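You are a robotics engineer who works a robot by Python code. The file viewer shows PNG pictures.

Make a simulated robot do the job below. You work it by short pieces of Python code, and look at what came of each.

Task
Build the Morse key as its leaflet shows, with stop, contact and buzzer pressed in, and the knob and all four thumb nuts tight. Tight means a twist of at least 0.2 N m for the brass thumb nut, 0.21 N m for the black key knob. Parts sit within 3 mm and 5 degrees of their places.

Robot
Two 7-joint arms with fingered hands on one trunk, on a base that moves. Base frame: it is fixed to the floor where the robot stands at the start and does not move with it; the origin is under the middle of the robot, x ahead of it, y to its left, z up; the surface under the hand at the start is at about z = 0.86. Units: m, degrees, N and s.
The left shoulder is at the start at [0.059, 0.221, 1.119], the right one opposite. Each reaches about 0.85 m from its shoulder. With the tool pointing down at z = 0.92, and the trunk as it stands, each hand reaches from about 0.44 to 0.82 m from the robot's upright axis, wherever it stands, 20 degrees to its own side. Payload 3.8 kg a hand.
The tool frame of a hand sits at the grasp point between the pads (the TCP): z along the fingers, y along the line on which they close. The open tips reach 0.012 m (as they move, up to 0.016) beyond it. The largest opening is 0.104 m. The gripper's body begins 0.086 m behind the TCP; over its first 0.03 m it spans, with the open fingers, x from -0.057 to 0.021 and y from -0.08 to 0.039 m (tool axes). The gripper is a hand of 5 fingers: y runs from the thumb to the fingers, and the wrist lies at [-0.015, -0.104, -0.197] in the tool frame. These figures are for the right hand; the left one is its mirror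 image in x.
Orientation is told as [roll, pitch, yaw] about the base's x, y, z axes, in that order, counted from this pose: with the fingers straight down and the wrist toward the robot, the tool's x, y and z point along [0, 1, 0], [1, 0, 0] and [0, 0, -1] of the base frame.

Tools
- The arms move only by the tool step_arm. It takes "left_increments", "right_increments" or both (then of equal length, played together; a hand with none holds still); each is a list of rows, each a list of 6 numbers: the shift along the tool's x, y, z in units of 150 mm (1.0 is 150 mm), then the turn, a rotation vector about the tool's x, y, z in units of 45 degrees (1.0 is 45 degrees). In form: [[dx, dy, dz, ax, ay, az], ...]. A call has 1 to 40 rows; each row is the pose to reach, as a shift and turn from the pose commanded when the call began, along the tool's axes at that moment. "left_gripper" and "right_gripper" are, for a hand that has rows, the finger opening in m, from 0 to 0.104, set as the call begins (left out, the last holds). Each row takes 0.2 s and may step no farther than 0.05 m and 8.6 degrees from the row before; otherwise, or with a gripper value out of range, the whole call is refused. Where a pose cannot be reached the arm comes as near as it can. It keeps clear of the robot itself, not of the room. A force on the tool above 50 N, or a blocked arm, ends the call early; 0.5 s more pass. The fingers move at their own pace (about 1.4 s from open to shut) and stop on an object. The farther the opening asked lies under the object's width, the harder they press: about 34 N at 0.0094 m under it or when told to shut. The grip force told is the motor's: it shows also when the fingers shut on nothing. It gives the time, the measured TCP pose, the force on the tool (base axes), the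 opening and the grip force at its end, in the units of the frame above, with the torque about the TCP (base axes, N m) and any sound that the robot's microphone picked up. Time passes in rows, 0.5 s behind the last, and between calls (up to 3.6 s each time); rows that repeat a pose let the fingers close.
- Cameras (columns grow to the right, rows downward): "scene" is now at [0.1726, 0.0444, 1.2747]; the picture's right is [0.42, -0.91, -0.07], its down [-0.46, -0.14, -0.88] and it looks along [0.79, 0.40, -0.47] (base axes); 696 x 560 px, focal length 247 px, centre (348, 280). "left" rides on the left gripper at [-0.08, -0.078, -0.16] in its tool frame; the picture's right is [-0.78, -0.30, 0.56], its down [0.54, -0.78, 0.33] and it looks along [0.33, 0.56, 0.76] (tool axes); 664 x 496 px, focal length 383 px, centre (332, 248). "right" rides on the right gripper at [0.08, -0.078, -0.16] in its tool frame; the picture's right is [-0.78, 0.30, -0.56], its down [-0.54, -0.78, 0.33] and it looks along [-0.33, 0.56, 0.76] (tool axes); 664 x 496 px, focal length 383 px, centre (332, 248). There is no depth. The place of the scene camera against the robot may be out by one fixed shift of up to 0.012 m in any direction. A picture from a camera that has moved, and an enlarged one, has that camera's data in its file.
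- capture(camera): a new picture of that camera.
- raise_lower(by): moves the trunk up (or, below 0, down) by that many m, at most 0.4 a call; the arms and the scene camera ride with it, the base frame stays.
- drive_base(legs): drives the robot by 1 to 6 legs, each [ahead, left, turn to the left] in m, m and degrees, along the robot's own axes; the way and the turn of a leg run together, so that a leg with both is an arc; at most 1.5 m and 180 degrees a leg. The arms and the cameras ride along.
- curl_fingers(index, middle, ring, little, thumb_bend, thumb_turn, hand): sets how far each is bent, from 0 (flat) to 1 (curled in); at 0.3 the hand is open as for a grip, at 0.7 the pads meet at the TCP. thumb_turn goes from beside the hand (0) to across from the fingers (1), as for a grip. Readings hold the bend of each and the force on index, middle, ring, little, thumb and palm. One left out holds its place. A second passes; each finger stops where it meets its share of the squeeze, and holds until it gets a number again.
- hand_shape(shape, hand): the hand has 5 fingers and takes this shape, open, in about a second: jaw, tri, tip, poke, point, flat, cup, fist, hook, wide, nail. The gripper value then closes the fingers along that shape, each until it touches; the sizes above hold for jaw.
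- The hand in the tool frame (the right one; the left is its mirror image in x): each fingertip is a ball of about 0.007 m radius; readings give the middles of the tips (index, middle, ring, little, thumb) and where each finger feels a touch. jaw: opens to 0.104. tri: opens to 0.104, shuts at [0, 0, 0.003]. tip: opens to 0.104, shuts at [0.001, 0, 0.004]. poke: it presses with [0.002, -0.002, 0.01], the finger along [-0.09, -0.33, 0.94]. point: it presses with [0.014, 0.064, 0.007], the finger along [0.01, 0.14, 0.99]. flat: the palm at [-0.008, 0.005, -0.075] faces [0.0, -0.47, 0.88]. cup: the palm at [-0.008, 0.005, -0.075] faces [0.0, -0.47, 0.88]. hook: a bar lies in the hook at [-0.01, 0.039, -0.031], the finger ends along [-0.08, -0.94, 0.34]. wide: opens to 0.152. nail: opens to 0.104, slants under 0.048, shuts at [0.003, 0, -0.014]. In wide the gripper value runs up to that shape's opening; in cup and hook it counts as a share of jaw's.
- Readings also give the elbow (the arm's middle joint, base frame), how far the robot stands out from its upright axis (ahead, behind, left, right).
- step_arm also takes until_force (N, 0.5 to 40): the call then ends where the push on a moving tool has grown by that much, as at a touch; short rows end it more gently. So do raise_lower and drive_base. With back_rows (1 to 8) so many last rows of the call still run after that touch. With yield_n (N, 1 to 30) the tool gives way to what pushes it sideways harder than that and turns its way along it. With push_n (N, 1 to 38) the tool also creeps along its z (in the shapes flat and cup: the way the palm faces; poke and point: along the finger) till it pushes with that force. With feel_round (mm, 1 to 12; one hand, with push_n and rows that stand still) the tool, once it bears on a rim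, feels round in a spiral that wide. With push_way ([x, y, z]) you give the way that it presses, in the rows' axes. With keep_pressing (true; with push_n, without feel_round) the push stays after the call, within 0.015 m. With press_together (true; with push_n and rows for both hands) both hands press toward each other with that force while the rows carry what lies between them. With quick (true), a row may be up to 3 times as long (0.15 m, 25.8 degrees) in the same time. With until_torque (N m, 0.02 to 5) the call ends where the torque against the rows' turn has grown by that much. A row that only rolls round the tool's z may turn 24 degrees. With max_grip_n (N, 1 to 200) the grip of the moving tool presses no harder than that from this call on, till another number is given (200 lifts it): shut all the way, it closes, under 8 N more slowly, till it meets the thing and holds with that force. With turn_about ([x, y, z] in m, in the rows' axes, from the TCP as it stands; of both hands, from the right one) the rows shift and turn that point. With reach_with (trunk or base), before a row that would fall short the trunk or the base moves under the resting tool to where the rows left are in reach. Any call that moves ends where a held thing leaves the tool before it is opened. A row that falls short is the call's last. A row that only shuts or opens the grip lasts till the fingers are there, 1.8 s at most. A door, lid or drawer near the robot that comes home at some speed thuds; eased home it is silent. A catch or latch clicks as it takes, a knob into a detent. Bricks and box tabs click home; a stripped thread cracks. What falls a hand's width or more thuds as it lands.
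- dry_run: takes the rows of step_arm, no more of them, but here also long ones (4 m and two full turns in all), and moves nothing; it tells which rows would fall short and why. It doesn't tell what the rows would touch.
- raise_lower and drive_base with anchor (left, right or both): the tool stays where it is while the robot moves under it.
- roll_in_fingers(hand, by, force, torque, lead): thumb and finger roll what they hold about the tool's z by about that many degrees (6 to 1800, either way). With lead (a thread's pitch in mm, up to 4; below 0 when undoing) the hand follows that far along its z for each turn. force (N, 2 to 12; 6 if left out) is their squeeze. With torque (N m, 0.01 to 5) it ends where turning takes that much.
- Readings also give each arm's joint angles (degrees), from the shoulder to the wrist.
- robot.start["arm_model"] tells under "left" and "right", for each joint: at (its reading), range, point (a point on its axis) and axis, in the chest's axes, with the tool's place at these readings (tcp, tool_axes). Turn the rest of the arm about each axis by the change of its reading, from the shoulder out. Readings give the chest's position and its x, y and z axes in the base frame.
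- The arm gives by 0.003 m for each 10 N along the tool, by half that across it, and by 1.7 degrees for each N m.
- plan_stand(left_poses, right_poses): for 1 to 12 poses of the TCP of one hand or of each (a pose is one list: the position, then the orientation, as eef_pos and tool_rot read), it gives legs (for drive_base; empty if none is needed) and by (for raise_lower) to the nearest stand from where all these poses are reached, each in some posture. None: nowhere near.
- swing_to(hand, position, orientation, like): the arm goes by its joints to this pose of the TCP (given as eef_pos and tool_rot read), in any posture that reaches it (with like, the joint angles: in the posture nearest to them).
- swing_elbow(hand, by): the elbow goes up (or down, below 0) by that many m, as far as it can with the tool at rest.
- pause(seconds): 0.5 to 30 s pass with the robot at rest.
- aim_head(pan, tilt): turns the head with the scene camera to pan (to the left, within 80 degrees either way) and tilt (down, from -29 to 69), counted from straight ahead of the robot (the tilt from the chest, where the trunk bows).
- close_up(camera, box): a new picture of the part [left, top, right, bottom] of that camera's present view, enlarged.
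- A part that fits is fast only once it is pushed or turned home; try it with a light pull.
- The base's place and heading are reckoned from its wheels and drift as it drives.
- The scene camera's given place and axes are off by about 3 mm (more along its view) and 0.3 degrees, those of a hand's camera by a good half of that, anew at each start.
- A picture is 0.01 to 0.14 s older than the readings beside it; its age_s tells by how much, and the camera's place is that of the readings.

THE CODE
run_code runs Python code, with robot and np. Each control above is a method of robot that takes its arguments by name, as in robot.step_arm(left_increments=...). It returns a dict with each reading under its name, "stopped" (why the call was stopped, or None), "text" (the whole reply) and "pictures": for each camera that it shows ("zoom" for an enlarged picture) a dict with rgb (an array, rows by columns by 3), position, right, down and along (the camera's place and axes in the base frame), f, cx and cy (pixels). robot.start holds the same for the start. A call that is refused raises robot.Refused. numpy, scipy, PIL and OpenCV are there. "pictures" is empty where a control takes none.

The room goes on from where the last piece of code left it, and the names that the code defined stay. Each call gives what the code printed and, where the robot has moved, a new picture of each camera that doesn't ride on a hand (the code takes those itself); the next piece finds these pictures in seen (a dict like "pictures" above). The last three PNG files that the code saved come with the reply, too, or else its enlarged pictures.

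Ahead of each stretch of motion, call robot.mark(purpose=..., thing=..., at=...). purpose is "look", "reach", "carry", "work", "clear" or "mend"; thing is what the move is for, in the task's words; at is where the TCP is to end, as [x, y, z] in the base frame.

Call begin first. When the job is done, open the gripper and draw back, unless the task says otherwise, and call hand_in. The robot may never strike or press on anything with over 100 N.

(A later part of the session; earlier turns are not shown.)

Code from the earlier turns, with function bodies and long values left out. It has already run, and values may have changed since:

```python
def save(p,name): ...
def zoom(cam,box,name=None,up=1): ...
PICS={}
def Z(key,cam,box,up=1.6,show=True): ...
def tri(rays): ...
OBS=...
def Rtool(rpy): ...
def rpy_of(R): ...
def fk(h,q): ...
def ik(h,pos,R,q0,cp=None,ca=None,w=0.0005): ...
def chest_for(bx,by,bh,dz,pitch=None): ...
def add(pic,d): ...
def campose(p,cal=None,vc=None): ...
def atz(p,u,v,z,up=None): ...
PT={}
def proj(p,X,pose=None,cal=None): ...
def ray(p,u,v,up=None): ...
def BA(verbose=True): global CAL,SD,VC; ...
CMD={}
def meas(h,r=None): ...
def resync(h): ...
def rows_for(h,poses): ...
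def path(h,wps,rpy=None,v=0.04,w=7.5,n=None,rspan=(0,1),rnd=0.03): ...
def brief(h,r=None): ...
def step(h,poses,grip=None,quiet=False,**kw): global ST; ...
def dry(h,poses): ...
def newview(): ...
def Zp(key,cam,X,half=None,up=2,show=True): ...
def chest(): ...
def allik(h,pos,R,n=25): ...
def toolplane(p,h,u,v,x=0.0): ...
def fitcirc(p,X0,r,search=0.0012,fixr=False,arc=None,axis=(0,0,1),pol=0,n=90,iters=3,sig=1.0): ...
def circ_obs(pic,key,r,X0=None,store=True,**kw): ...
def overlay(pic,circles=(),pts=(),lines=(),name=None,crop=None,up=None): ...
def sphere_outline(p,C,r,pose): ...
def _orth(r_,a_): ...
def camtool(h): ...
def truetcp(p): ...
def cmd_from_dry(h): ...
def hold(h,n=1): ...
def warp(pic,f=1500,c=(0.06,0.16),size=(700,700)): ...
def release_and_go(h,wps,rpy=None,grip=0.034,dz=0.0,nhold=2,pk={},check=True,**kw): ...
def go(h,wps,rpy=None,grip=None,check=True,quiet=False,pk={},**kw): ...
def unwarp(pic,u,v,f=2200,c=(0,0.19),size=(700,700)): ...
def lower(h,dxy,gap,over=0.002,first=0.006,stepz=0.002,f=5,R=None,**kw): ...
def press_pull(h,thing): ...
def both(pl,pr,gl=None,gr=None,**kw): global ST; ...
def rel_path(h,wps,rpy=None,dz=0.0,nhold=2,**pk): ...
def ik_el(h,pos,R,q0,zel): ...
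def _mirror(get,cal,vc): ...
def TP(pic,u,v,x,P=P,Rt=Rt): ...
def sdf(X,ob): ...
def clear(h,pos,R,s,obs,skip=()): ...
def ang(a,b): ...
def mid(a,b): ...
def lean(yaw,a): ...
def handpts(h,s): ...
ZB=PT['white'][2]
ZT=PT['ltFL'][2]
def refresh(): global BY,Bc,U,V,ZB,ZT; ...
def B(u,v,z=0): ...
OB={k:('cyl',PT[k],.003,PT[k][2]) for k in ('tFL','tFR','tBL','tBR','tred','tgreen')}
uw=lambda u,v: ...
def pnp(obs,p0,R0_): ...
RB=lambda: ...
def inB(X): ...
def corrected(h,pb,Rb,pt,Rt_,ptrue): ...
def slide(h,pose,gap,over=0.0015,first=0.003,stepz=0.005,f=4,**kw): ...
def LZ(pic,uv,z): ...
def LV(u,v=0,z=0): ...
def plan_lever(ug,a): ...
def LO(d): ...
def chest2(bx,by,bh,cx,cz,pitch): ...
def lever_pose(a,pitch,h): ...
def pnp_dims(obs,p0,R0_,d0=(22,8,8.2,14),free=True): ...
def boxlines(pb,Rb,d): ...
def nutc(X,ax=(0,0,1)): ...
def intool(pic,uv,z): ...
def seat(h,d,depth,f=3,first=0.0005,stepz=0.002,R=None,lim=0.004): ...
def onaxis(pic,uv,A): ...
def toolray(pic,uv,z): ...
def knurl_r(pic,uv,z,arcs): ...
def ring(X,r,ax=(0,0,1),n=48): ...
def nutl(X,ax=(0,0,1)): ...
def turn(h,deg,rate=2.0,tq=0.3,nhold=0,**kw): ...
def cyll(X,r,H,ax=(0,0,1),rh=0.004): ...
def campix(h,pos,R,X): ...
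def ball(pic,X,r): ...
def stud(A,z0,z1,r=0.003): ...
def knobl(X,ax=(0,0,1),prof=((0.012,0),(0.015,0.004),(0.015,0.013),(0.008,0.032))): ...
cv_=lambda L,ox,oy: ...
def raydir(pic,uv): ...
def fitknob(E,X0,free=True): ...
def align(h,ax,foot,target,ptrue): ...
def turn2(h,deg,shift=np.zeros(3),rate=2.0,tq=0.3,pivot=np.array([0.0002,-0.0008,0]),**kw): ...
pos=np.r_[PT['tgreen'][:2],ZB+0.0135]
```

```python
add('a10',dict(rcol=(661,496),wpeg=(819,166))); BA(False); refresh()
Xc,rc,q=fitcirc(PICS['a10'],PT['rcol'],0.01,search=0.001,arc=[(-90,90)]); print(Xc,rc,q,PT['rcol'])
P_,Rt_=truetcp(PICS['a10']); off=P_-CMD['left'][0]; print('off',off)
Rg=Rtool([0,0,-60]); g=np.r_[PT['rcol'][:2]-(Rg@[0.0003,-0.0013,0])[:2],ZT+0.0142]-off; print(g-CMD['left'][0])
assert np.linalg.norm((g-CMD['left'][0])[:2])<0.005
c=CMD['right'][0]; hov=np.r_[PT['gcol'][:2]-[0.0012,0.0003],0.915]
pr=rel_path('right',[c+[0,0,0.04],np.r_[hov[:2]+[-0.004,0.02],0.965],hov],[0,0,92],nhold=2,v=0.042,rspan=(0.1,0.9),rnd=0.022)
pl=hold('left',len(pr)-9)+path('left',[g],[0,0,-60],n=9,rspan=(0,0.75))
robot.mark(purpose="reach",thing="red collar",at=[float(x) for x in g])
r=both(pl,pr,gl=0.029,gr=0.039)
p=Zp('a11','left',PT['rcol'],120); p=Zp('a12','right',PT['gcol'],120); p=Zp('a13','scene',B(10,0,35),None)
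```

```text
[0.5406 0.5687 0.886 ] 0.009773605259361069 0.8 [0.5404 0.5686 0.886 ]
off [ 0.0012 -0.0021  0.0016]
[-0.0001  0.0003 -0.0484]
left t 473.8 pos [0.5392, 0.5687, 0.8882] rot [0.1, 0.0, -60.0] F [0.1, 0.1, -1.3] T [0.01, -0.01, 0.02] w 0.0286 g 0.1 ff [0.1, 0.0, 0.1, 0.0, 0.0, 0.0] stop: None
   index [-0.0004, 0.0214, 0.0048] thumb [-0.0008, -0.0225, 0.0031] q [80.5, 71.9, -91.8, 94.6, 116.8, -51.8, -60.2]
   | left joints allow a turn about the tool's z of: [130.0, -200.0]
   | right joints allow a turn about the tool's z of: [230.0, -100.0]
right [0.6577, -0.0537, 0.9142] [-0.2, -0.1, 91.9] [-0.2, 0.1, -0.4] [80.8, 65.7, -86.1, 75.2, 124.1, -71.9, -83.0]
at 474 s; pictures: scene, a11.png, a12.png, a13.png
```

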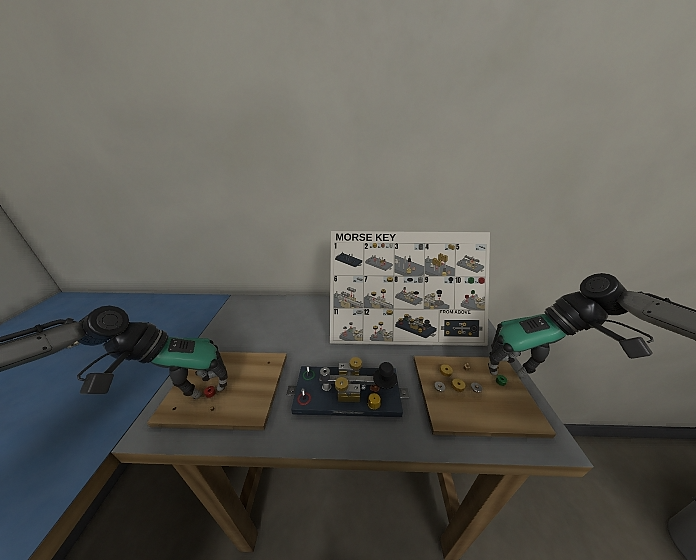

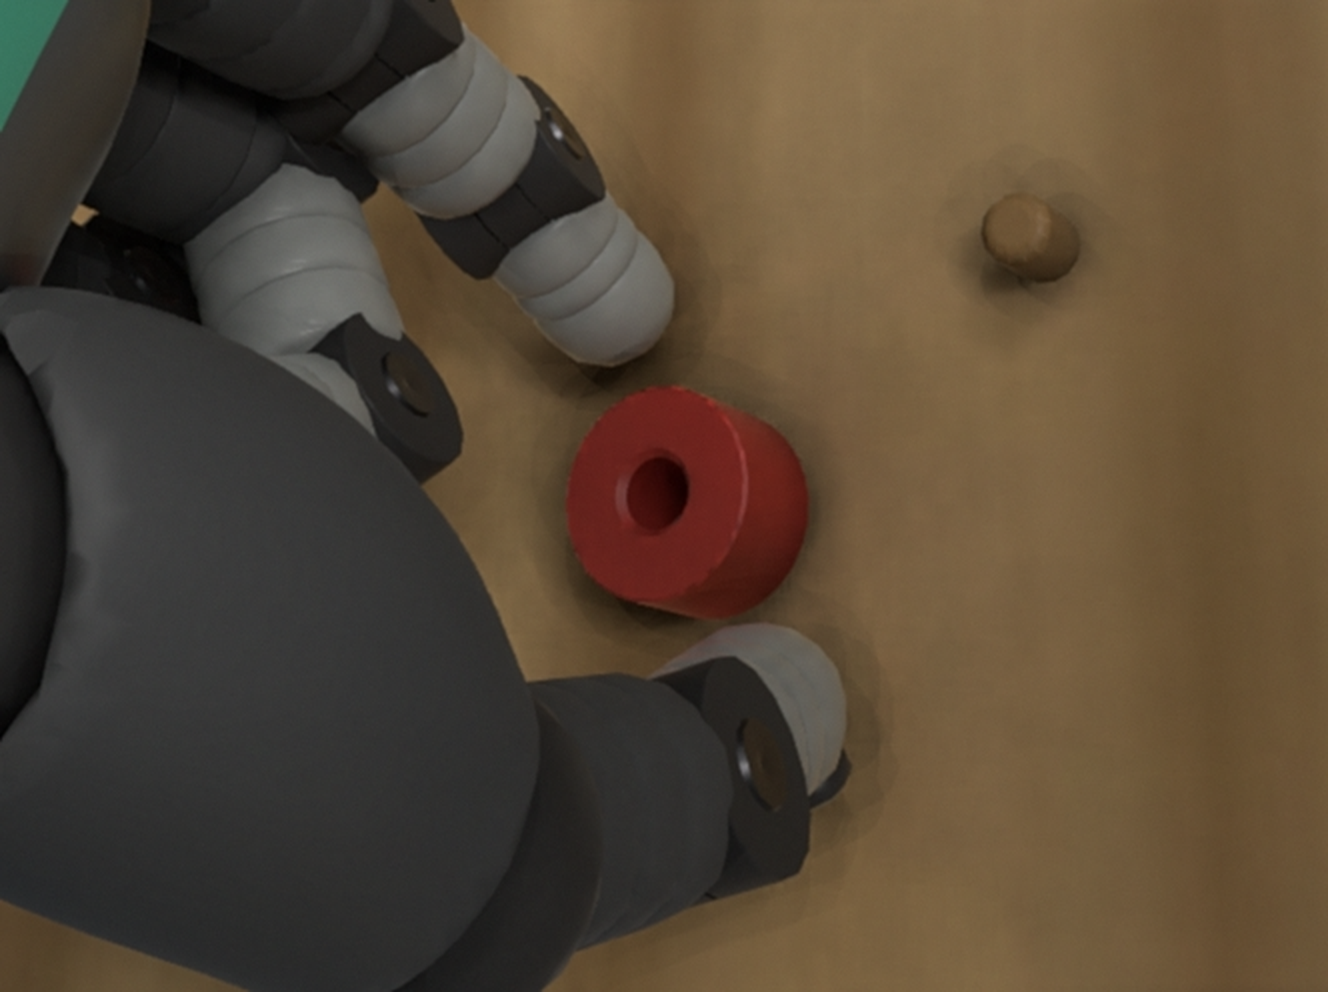

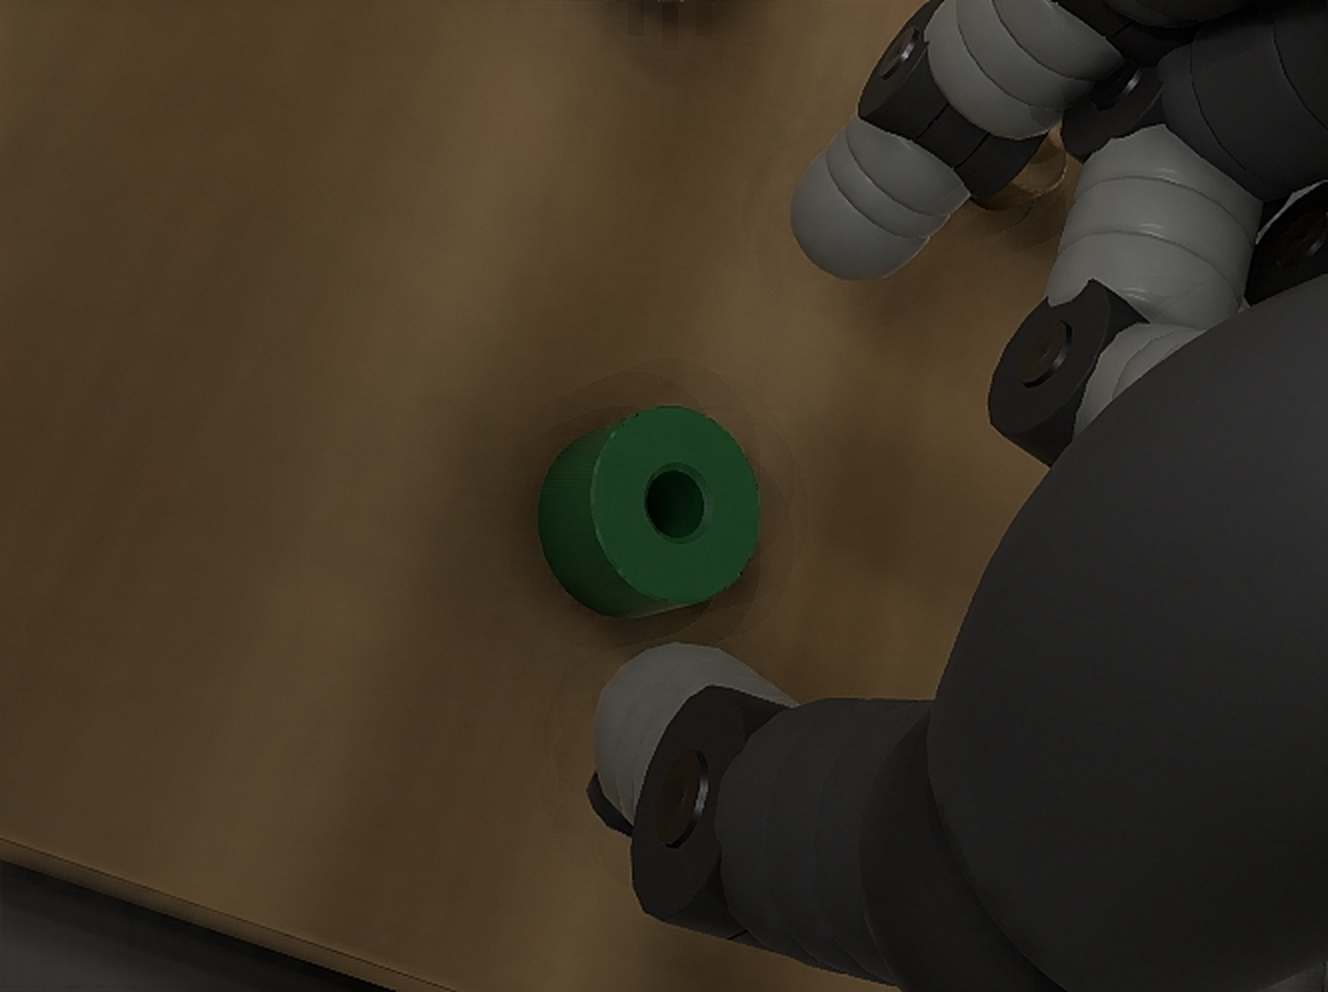

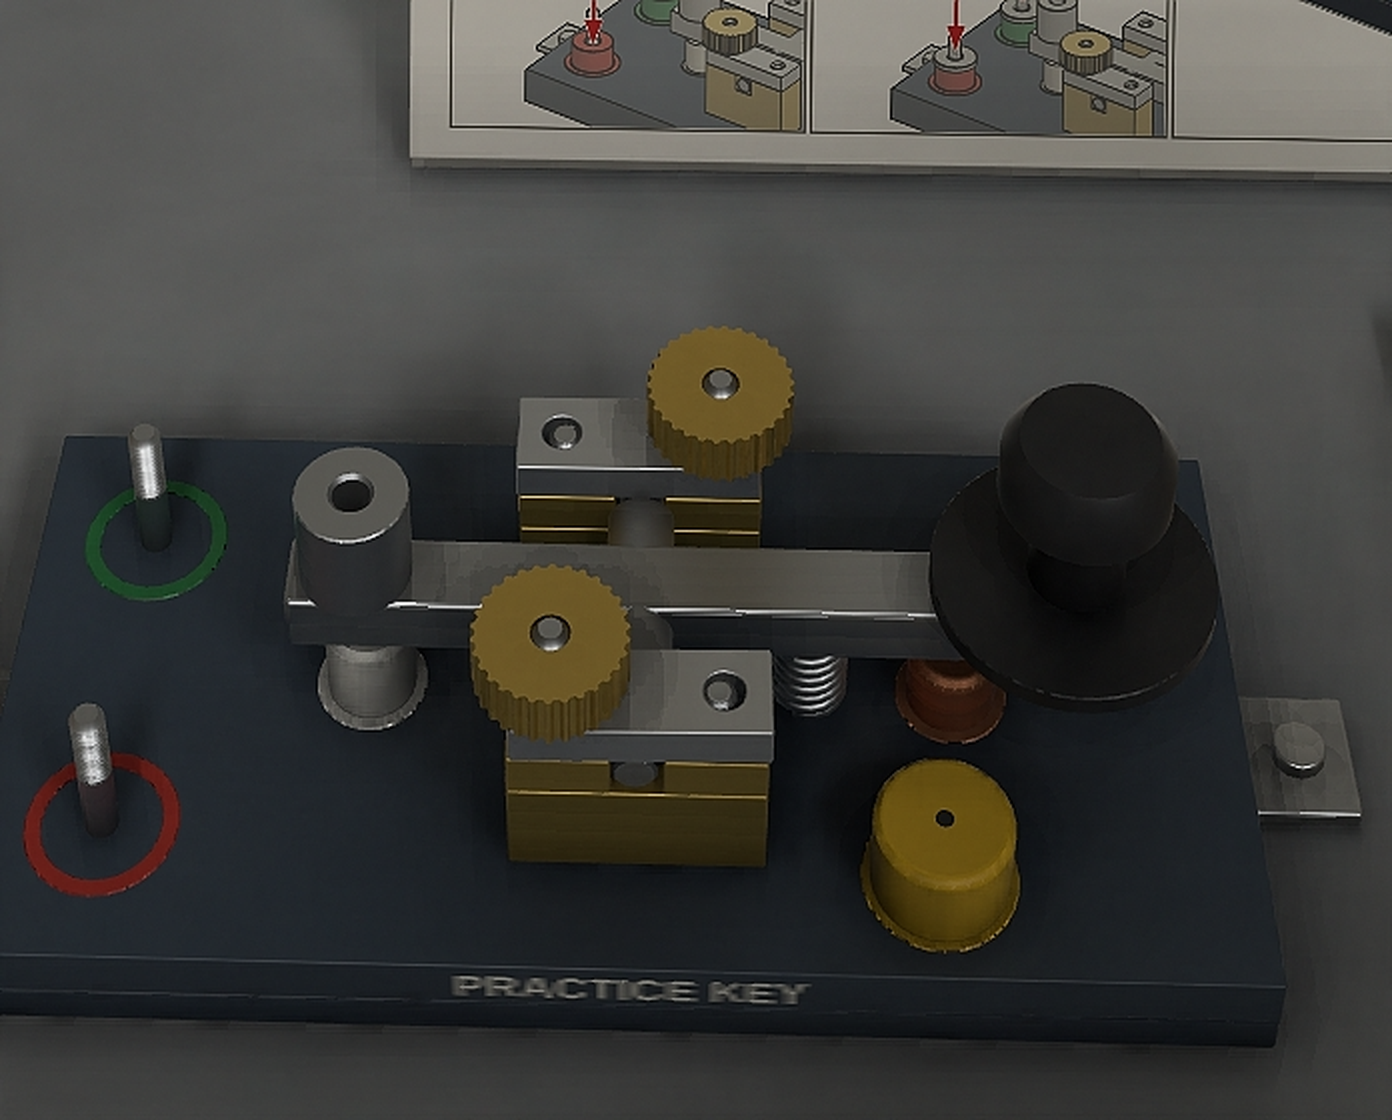

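```python
add('a11',dict(rcol=(652,492),wpeg=(1016,229))); add('a12',dict(gcol=(679,503))); BA(False); refresh()
P_,Rt_=truetcp(PICS['a11']); ct=Rt_.T@(PT['rcol']-P_); print('rcol top in tool',ct,'off',P_-CMD['left'][0])
print(fitcirc(PICS['a11'],PT['rcol'],0.0098,search=0.001,arc=[(-60,120)]))
P2,Rt2=truetcp(PICS['a12']); print('gcol in tool',Rt2.T@(PT['gcol']-P2),'off',P2-CMD['right'][0])
```

```text
rcol top in tool [ 0.     -0.0011  0.0026] off [ 0.0014 -0.0017  0.0019]
(array([0.5403, 0.5686, 0.886 ]), np.float64(0.00983064270354537), 0.7777777777777778)
gcol in tool [-0.0028 -0.0003  0.0271] off [-0.0016  0.0006 -0.0018]
at 474 s; pictures: none, as the robot has not moved
```

```python
cl,Rl=CMD['left']; cr,Rr=CMD['right']
g=cr+(PT['gcol']-Rt2@[0.0002,-0.0013,0.0014]-P2); print(g-cr); assert np.linalg.norm((g-cr)[:2])<0.005
pr=path('right',[np.r_[g[:2],cr[2]-0.008],g],None,n=5,rnd=0.004)
pl=[(cl-[0,0,0.0014],Rl)]*len(pr)
r=both(pl,pr,gr=0.029); print(r['right_finger forces'])
r=step('left',hold('left'),grip=0.004,max_grip_n=8)
p=Zp('a14','left',PT['rcol'],120,show=False); p=Zp('a15','right',PT['gcol'],120)
h='left'; c,R=CMD[h]
R3=Rtool([0,0,-8]); offL=np.array([0.0008,-0.0012,0.0008])
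hov=np.r_[PT['tred'][:2]-(R3@[0,-0.0011,0])[:2]-offL[:2],PT['tred'][2]+0.005+0.0132-offL[2]]
robot.mark(purpose="carry",thing="red collar",at=[float(x) for x in np.r_[hov[:2],ZB+0.013]])
pp=[(c+[0,0,0.003],R),(c+[0,0,0.010],R)]
sv=CMD[h]; CMD[h]=pp[-1]
pp+=path(h,[c+[0,0,0.05],hov+[0,0.02,0.012],hov],[0,0,-8],v=0.04,rspan=(0.05,0.95),rnd=0.025); CMD[h]=sv
t=robot.dry_run(left_increments=rows_for(h,pp))['text']; print(t[:30],len(pp),hov)
if t.startswith('every row') and r['left_width']>0.012:
    r=step(h,pp)
    p=Zp('a16','left',B(-75,-5,30),170); p=Zp('a17','scene',B(-92,-29,35),None)
```

```text
[ 0.003   0.0011 -0.0257]
left t 475.2 pos [0.5397, 0.5671, 0.8866] rot [0.1, 0.1, -60.0] F [0.2, 0.3, 0.4] T [-0.01, -0.03, -0.02] w 0.0286 g 0.1 ff [0.1, 0.0, 0.1, 0.1, 0.0, 0.0] stop: None
   index [-0.0004, 0.0214, 0.0048] thumb [-0.0008, -0.0225, 0.0031] q [80.4, 71.8, -91.9, 94.6, 116.7, -51.6, -60.2]
   | left joints allow a turn about the tool's z of: [130.0, -200.0]
   | right joints allow a turn about the tool's z of: [230.0, -100.0]
right [0.6624, -0.0519, 0.8894] [-0.2, 0.0, 91.8] [-0.8, -0.2, -0.6] [78.1, 63.5, -86.0, 72.2, 124.2, -70.2, -85.4]
[0.0, 0.0, 0.0, 0.0, 0.0, 0.0]
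left t 476.7 pos [0.5397, 0.5671, 0.8866] rot [0.1, 0.1, -60.0] F [-0.6, 0.4, -1.1] T [0.0, 0.0, 0.01] w 0.0159 g 7.7 ff [6.4, 0.0, 0.1, 0.1, 6.3, 0.0] stop: None
   index [0.0002, 0.0141, 0.004] thumb [-0.0001, -0.0143, 0.0026] q [80.4, 71.7, -91.9, 94.6, 116.7, -51.6, -60.2]
   | left_mean force: [0.12, 0.27, 0.12]
   | left_touch: [[-0.0006, 0.0099, 0.0034], -, -, -, [-0.0001, -0.0089, 0.002]]
   | right_mean force: [0.13, 0.12, -0.06]
   | left joints allow a turn about the tool's z of: [130.0, -200.0]
every row is in reach
left fin 14 [0.5565 0.3688 0.9248]
left t 479.9 pos [0.5574, 0.368, 0.9265] rot [0.2, 0.1, -7.9] F [-0.2, -0.1, 0.5] T [0.0, -0.01, 0.0] w 0.0153 g 7.8 ff [6.7, 0.0, 0.1, 0.0, 6.7, 0.0] stop: None
   index [-0.001, 0.0141, 0.0043] thumb [-0.0013, -0.0139, 0.003] q [87.9, 51.1, -96.2, 122.3, 46.2, -64.0, 65.7]
   | left_touch: [[-0.0013, 0.0095, 0.004], -, -, -, [-0.0008, -0.009, 0.0038]]
   | left joints allow a turn about the tool's z of: [210.0, -120.0]
at 480 s; pictures: scene, a15.png, a16.png, a17.png
```

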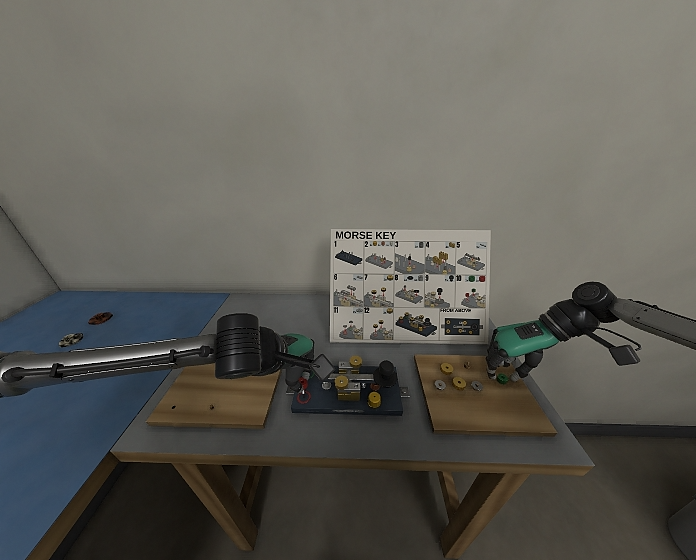

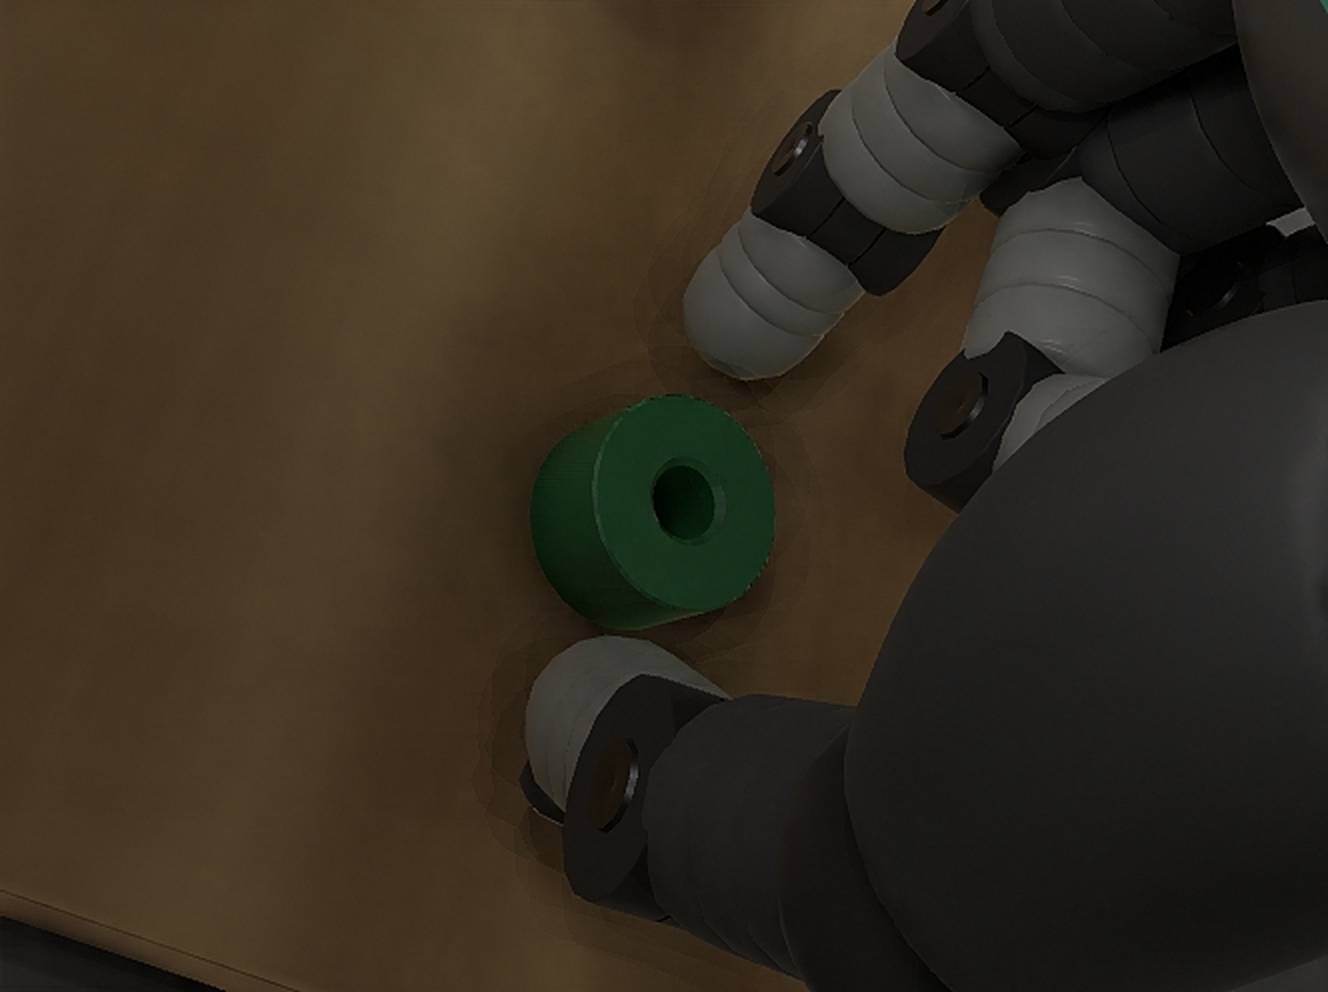

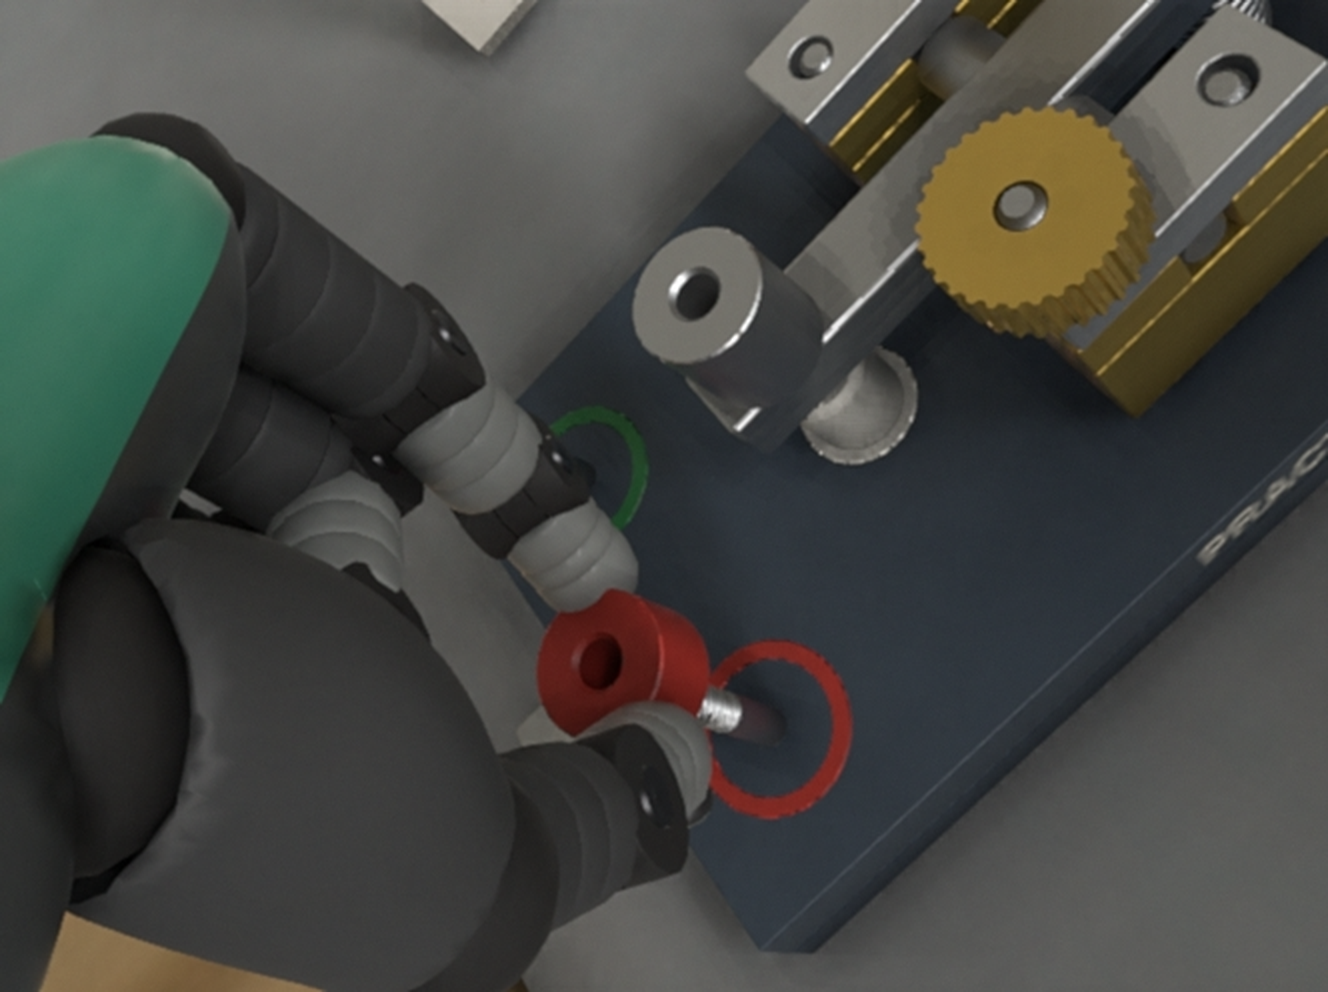

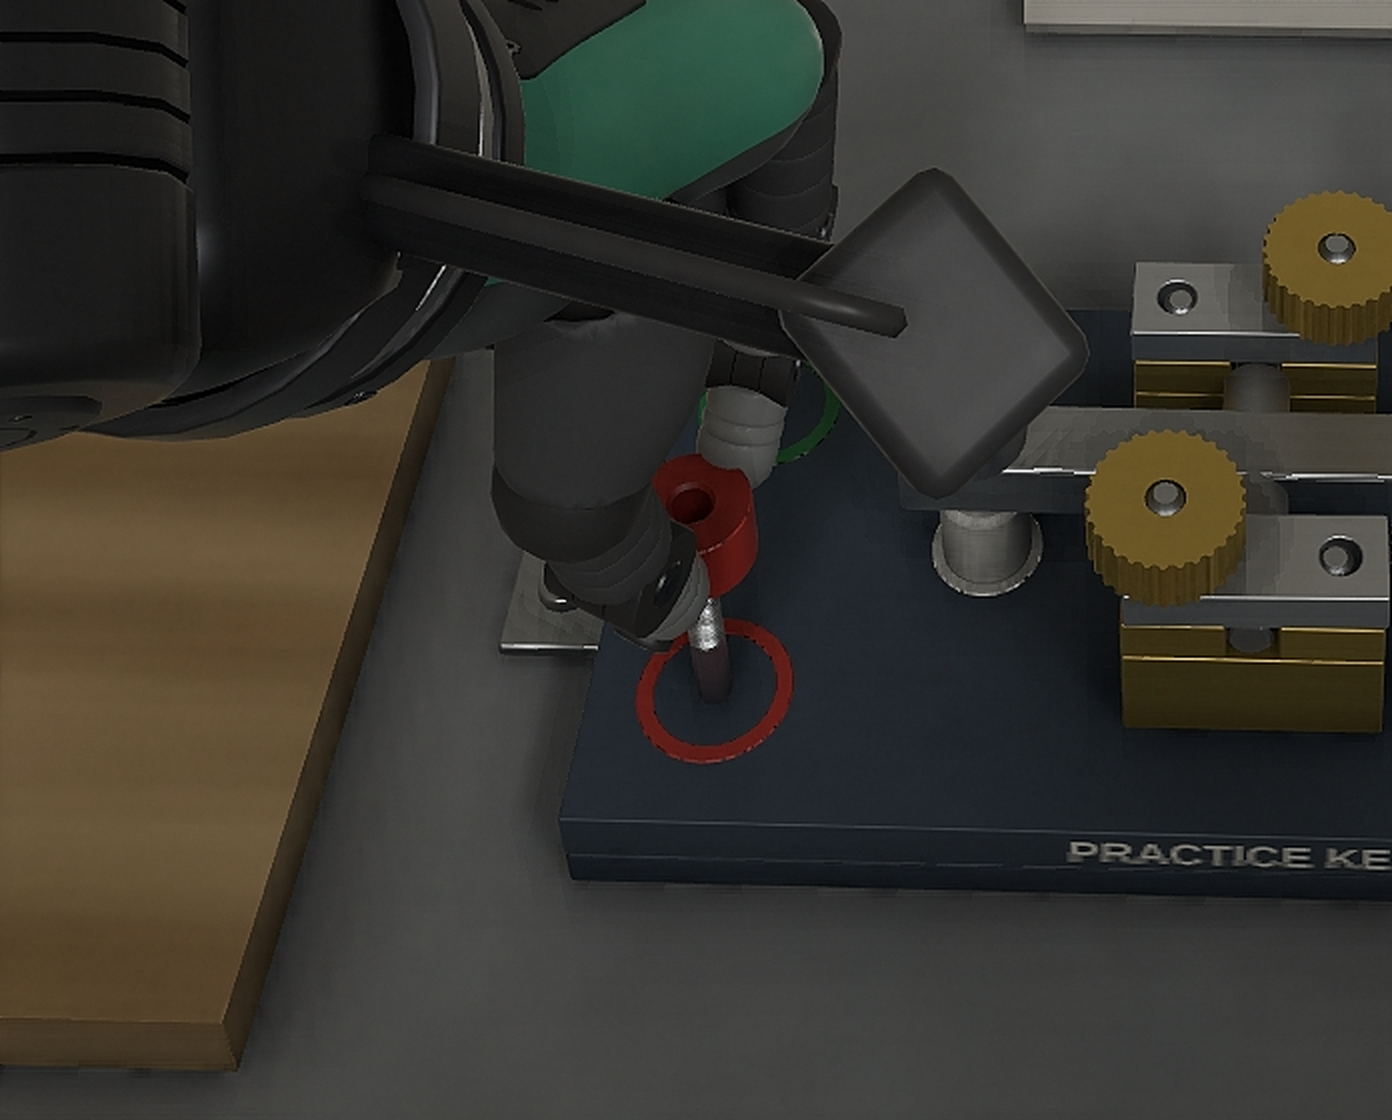

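```python
add('a16',dict(tFL=(1017,204),tFR=(1227,87),tBL=(815,57),red=(776,728),cFL=(763,947),c1=(597,661)))
add('a17',dict(tFL=(1165,494),tBR=(1336,245),tFR=(1337,559),tBL=(1179,300),red=(715,690),cFL=(561,819),ltFR=(223,1023),c1=(689,502)))
add('a15',dict(gcol=(689,501)))
PT['c1']=B(-92,-29,47); BA(False); refresh()
P_,Rt_=truetcp(PICS['a16']); print('c1',inB(PT['c1']),'in tool',Rt_.T@(PT['c1']-P_),'off',P_-CMD['left'][0],inB(PT['tred']))
P2,Rt2=truetcp(PICS['a15']); print('gcol in tool',Rt2.T@(PT['gcol']-P2),'off',P2-CMD['right'][0])
L=cyll(PT['c1'],0.0099,0.012)+stud(PT['tred'],ZB,ZB+0.015)
overlay('a16',lines=L,crop=(510*2,560*2,870*2,840*2),up=4); overlay('a17',lines=L,crop=(600*2,430*2,830*2,780*2),up=4)
```

```text
c1 [-92.84 -25.55  45.24] in tool [0.001  0.001  0.0043] off [ 0.0019 -0.0005  0.0025] [-91.87 -29.    29.56]
gcol in tool [ 0.0019 -0.0019  0.0018] off [ 0.0002  0.0013 -0.0014]
at 480 s; pictures: a16_o.png, a17_o.png
```

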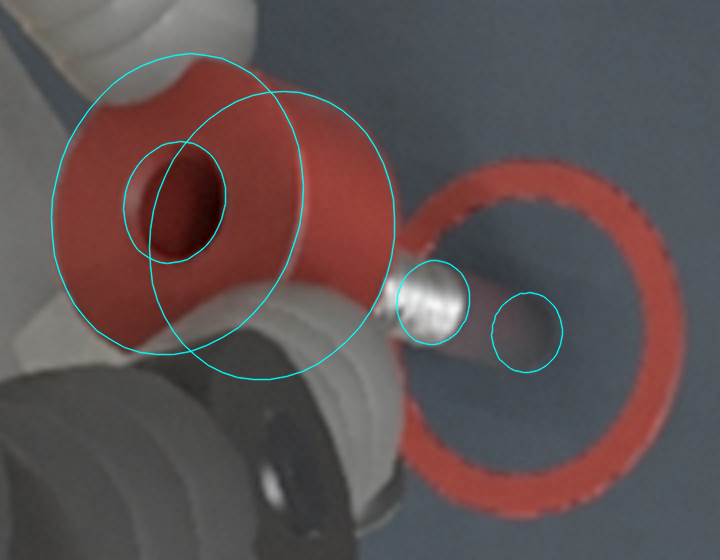

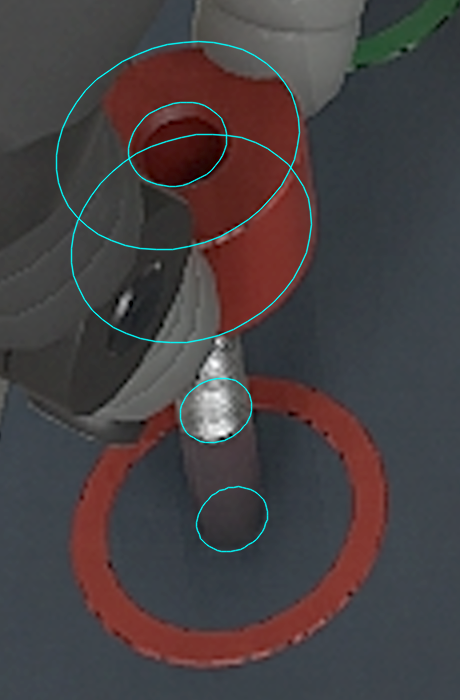

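```python
del OBS['c1']; BA(False); refresh()
for pic,X0 in (('a14',PT['rcol']),('a16',intool('a16',(597,661),0.0012)[0])):
    p=PICS[pic]; P_,Rt_=truetcp(p)
    if pic=='a14': X0=intool('a14',proj(p,PT['rcol'])*2,0.0012)[0]
    yaw=rpy_of(Rt_)[2]
    X,r_,q=fitcirc(p,X0,0.0098,search=0.0015,arc=[(yaw+35,yaw+140)],fixr=True); X2,r2,q2=fitcirc(p,X0,0.0098,search=0.0012,arc=[(yaw+35,yaw+140),(yaw-110,yaw-40)])
    X3,r3,q3=fitcirc(p,X0,0.004,search=0.0007)
    print(pic,Rt_.T@(X-P_),q,Rt_.T@(X2-P_),r2,q2,Rt_.T@(X3-P_),r3,q3)
print(inB(X),inB(X2),inB(X3),'off',P_-CMD['left'][0])
overlay('a16',lines=cyll(X2,0.0099,0.012),crop=(510*2,560*2,870*2,840*2),up=4); overlay('a17',lines=cyll(X2,0.0099,0.012),crop=(600*2,430*2,830*2,780*2),up=4)
```

```text
a14 [ 0.0002 -0.0011  0.0012] 0.8076923076923077 [ 0.0003 -0.0011  0.0012] 0.00965517795938559 0.6976744186046512 [ 0.001  -0.0037  0.0012] 0.0042135180182364795 0.3888888888888889
a16 [-0.0007 -0.001   0.0012] 0.9615384615384616 [-0.0007 -0.001   0.0012] 0.009834316254128813 0.6744186046511628 [-0.0004 -0.0005  0.0012] 0.003821494352084859 0.6444444444444445
[-91.69 -27.94  48.3 ] [-91.66 -27.94  48.3 ] [-91.8  -27.39  48.3 ] off [ 0.0019 -0.0005  0.0025]
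at 480 s; pictures: a16_o.png, a17_o.png
```

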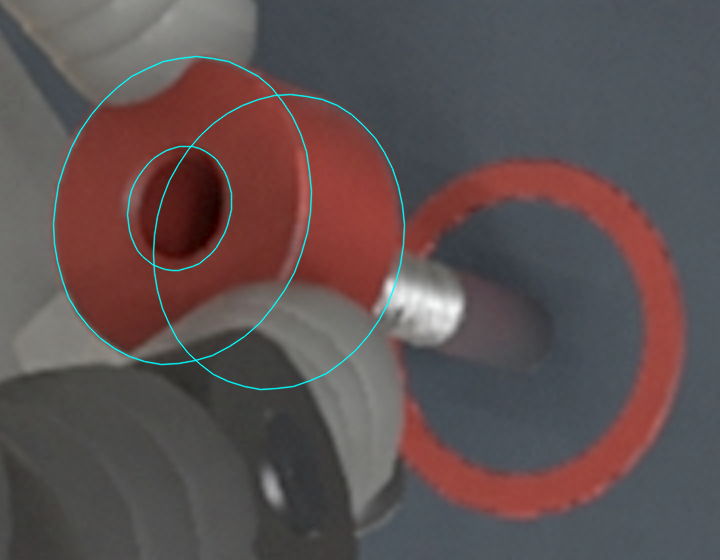

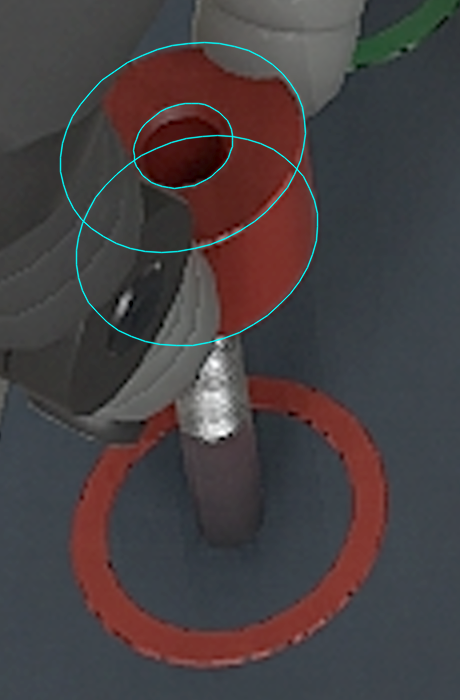

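```python
d=PT['tred']-B(-91.75,-27.75,48.3)
r=seat('left',d,0.0372,f=2,first=0.001,stepz=0.005)
p=Zp('a18','left',B(-75,-5,20),170); p=Zp('a19','scene',B(-92,-29,25),None)
```

```text
left t 482.5 pos [0.5566, 0.3678, 0.8904] rot [0.2, 0.0, -8.0] F [0.3, 0.1, 2.0] T [0.0, 0.0, 0.02] w 0.0156 g 8.1 ff [6.9, 0.0, 0.0, 0.0, 7.0, 0.1] stop: stopped in row 9 (left hand): the force on the tool changed by as much as was asked; the commanded pose now lies on the row's line, as far along as the tool got
   index [-0.001, 0.0141, 0.0043] thumb [-0.0013, -0.0139, 0.003] q [83.5, 50.2, -97.9, 120.4, 40.6, -61.4, 67.4]
   | left_touch: [[-0.0015, 0.0104, 0.0036], -, -, -, [-0.001, -0.0088, 0.0026]]
   | left joints allow a turn about the tool's z of: [210.0, -120.0]
   | stopped in row 9 (left hand): the force on the tool changed by as much as was asked; the commanded pose now lies on the row's line, as far along as the tool got
cmd [0.5563 0.3678 0.8898] went down mm 35.0
at 483 s; pictures: scene, a18.png, a19.png
```

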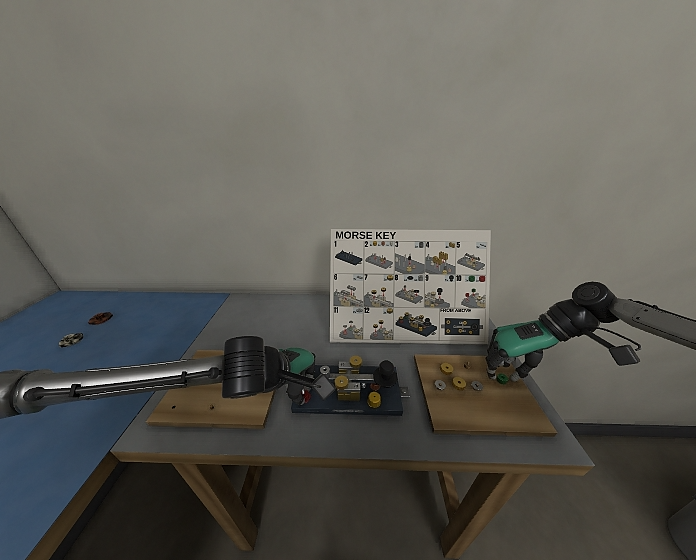

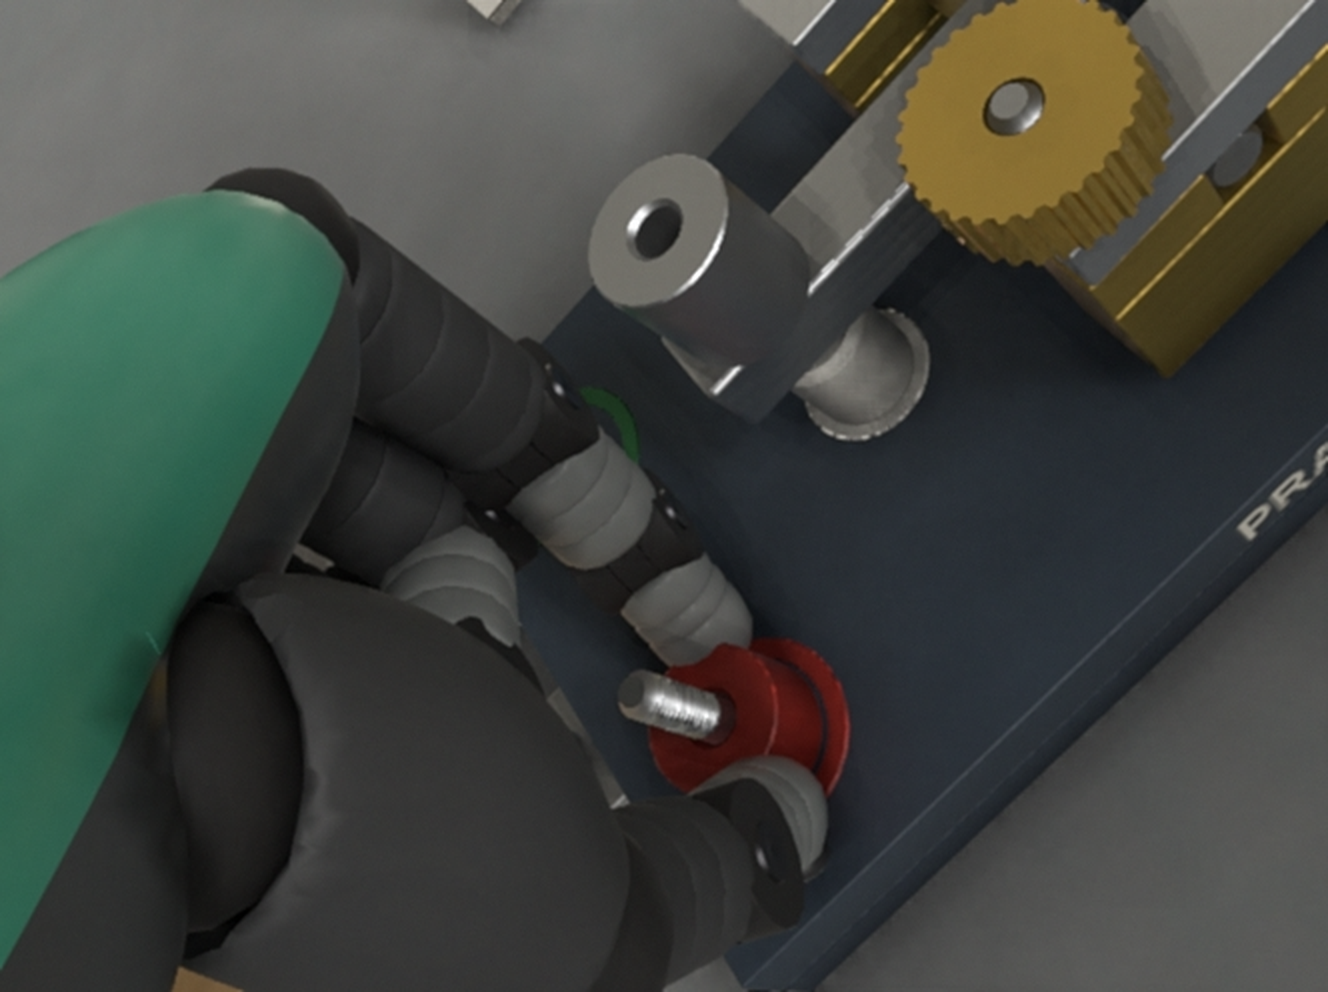

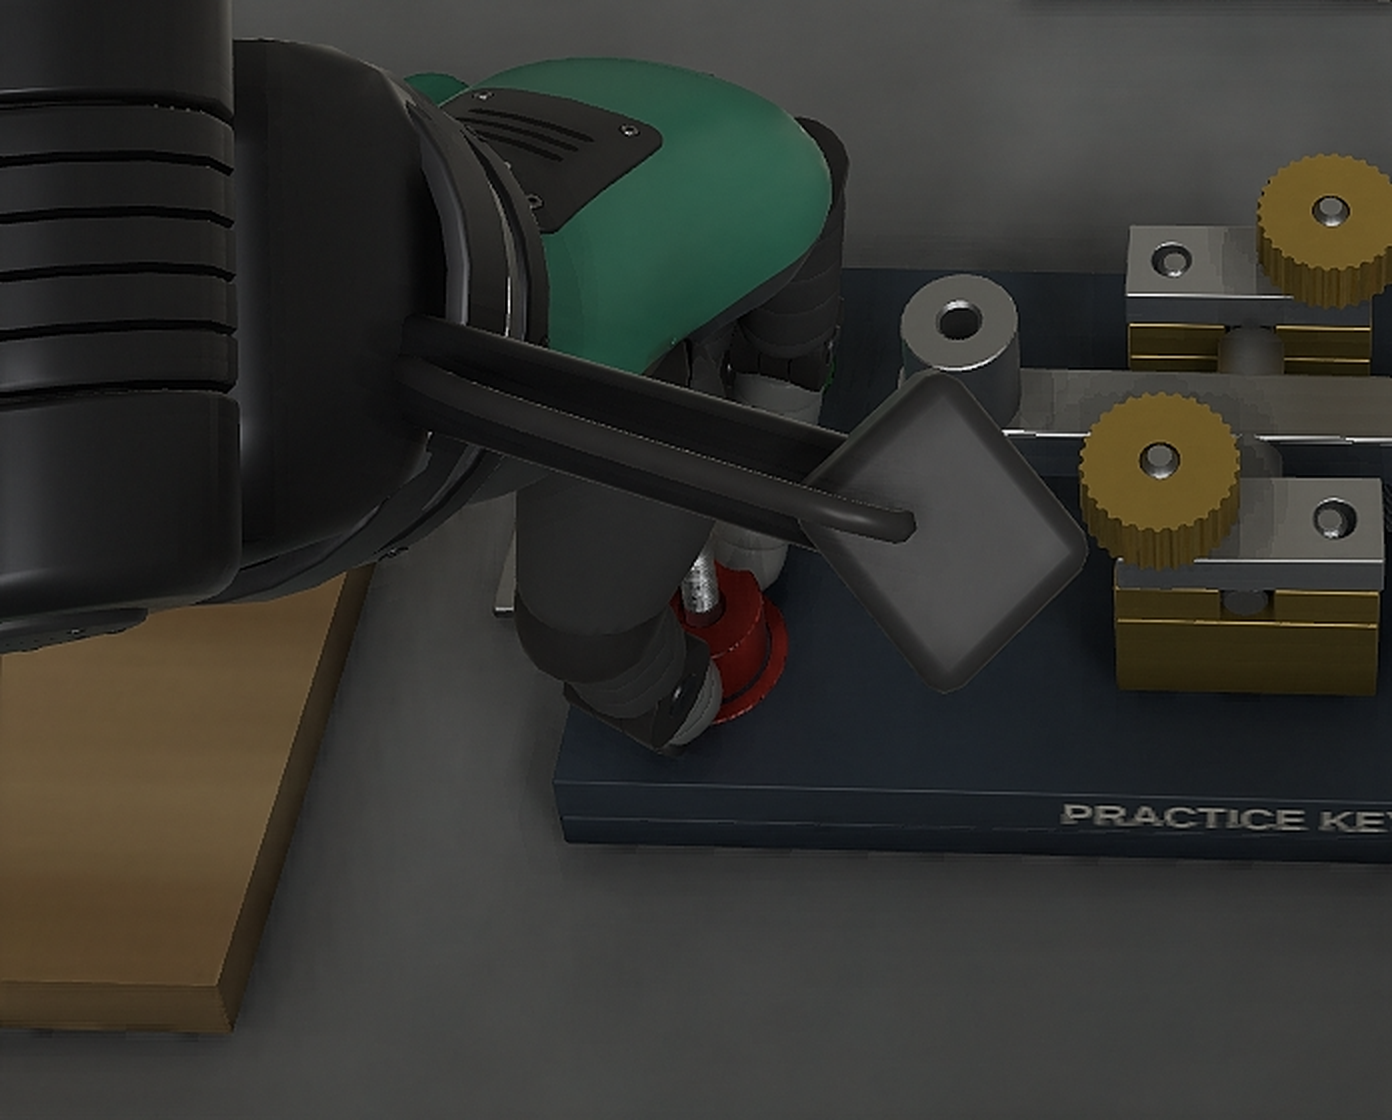

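```python
OB['rcol']=('cyl',PT['tred'],0.01,ZB+0.012)
c=CMD['left'][0]; park=np.array([0.565,0.585,0.95])
robot.mark(purpose="clear",thing="red collar",at=[float(x) for x in park])
pl=rel_path('left',[c+[0,0,0.066],park],[0,0,-85],dz=0.001,nhold=2,v=0.042,rspan=(0.2,1.0),rnd=0.02)
cr,Rr=CMD['right']; g=cr+Rr@[0.0016,-0.0005,0.0005]
pr=hold('right',len(pl)-2)+[((cr+g)/2,Rr),(g,Rr)]
r=both(pl,pr,gl=0.028); print(r['right_finger forces'])
h='right'
robot.mark(purpose="reach",thing="green collar",at=[float(x) for x in g])
r=step(h,hold(h),grip=0.004,max_grip_n=8)
p=Zp('a20','right',PT['gcol'],120,show=False)
c,R=CMD[h]; R3=Rtool([0,0,112])
hov=np.r_[PT['tgreen'][:2]-(R3@[0.0002,-0.0013,0])[:2]-[0.0008,0.001],PT['tgreen'][2]+0.005+0.0132+0.002]
robot.mark(purpose="carry",thing="green collar",at=[float(x) for x in np.r_[hov[:2],ZB+0.013]])
pp=[(c+[0,0,0.003],R),(c+[0,0,0.010],R)]
sv=CMD[h]; CMD[h]=pp[-1]
pp+=path(h,[c+[0,0,0.092],np.r_[hov[:2],0.982],hov],[0,0,112],v=0.043,rspan=(0.1,0.85),rnd=0.025); CMD[h]=sv
t=robot.dry_run(right_increments=rows_for(h,pp))['text']; print(t[:30],len(pp),hov)
print('min clear',min((clear(h,p_,R_,0.015,OB,skip=('tgreen',)) for p_,R_ in pp[4:]),key=lambda a:a[0]))
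```

```text
left t 487.1 pos [0.5632, 0.5854, 0.9517] rot [-0.1, 0.3, -84.9] F [0.0, -0.4, 0.9] T [-0.02, 0.01, -0.03] w 0.0271 g 0.2 ff [0.0, 0.0, 0.0, 0.1, 0.0, 0.0] stop: None
   index [-0.0002, 0.0216, 0.0038] thumb [0.0005, -0.0228, 0.0023] q [86.4, 61.1, -86.4, 76.8, 123.5, -79.1, -83.1]
   | left joints allow a turn about the tool's z of: [100.0, -230.0]
   | right joints allow a turn about the tool's z of: [230.0, -100.0]
right [0.6607, -0.0527, 0.8893] [-0.2, 0.0, 91.8] [-0.8, 0.5, -0.2] [81.2, 64.4, -89.8, 73.3, 125.9, -69.4, -85.6]
[0.0, 0.1, 0.1, 0.0, 0.1, 0.0]
right t 488.6 pos [0.6608, -0.0527, 0.8892] rot [-0.2, 0.0, 91.8] F [0.6, -0.8, -0.2] T [0.0, -0.02, 0.04] w 0.0139 g 8.0 ff [7.2, 0.0, 0.0, 0.0, 7.2, 0.0] stop: None
   index [0.001, 0.0129, 0.0041] thumb [0.0002, -0.0163, 0.0033] q [81.2, 64.4, -89.8, 73.3, 125.9, -69.4, -85.6]
   | left_mean force: [0.16, 0.15, 0.23]
   | right_mean force: [-0.07, 0.06, 0.13]
   | right_touch: [[0.0006, 0.0086, 0.004], -, -, -, [-0.0008, -0.0118, 0.0032]]
   | right joints allow a turn about the tool's z of: [230.0, -100.0]
every row is in reach
right fi 21 [0.6128 0.3751 0.9275]
min clear (np.float64(22.5), 'weight')
at 489 s; pictures: scene, 795_zoom.png
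```

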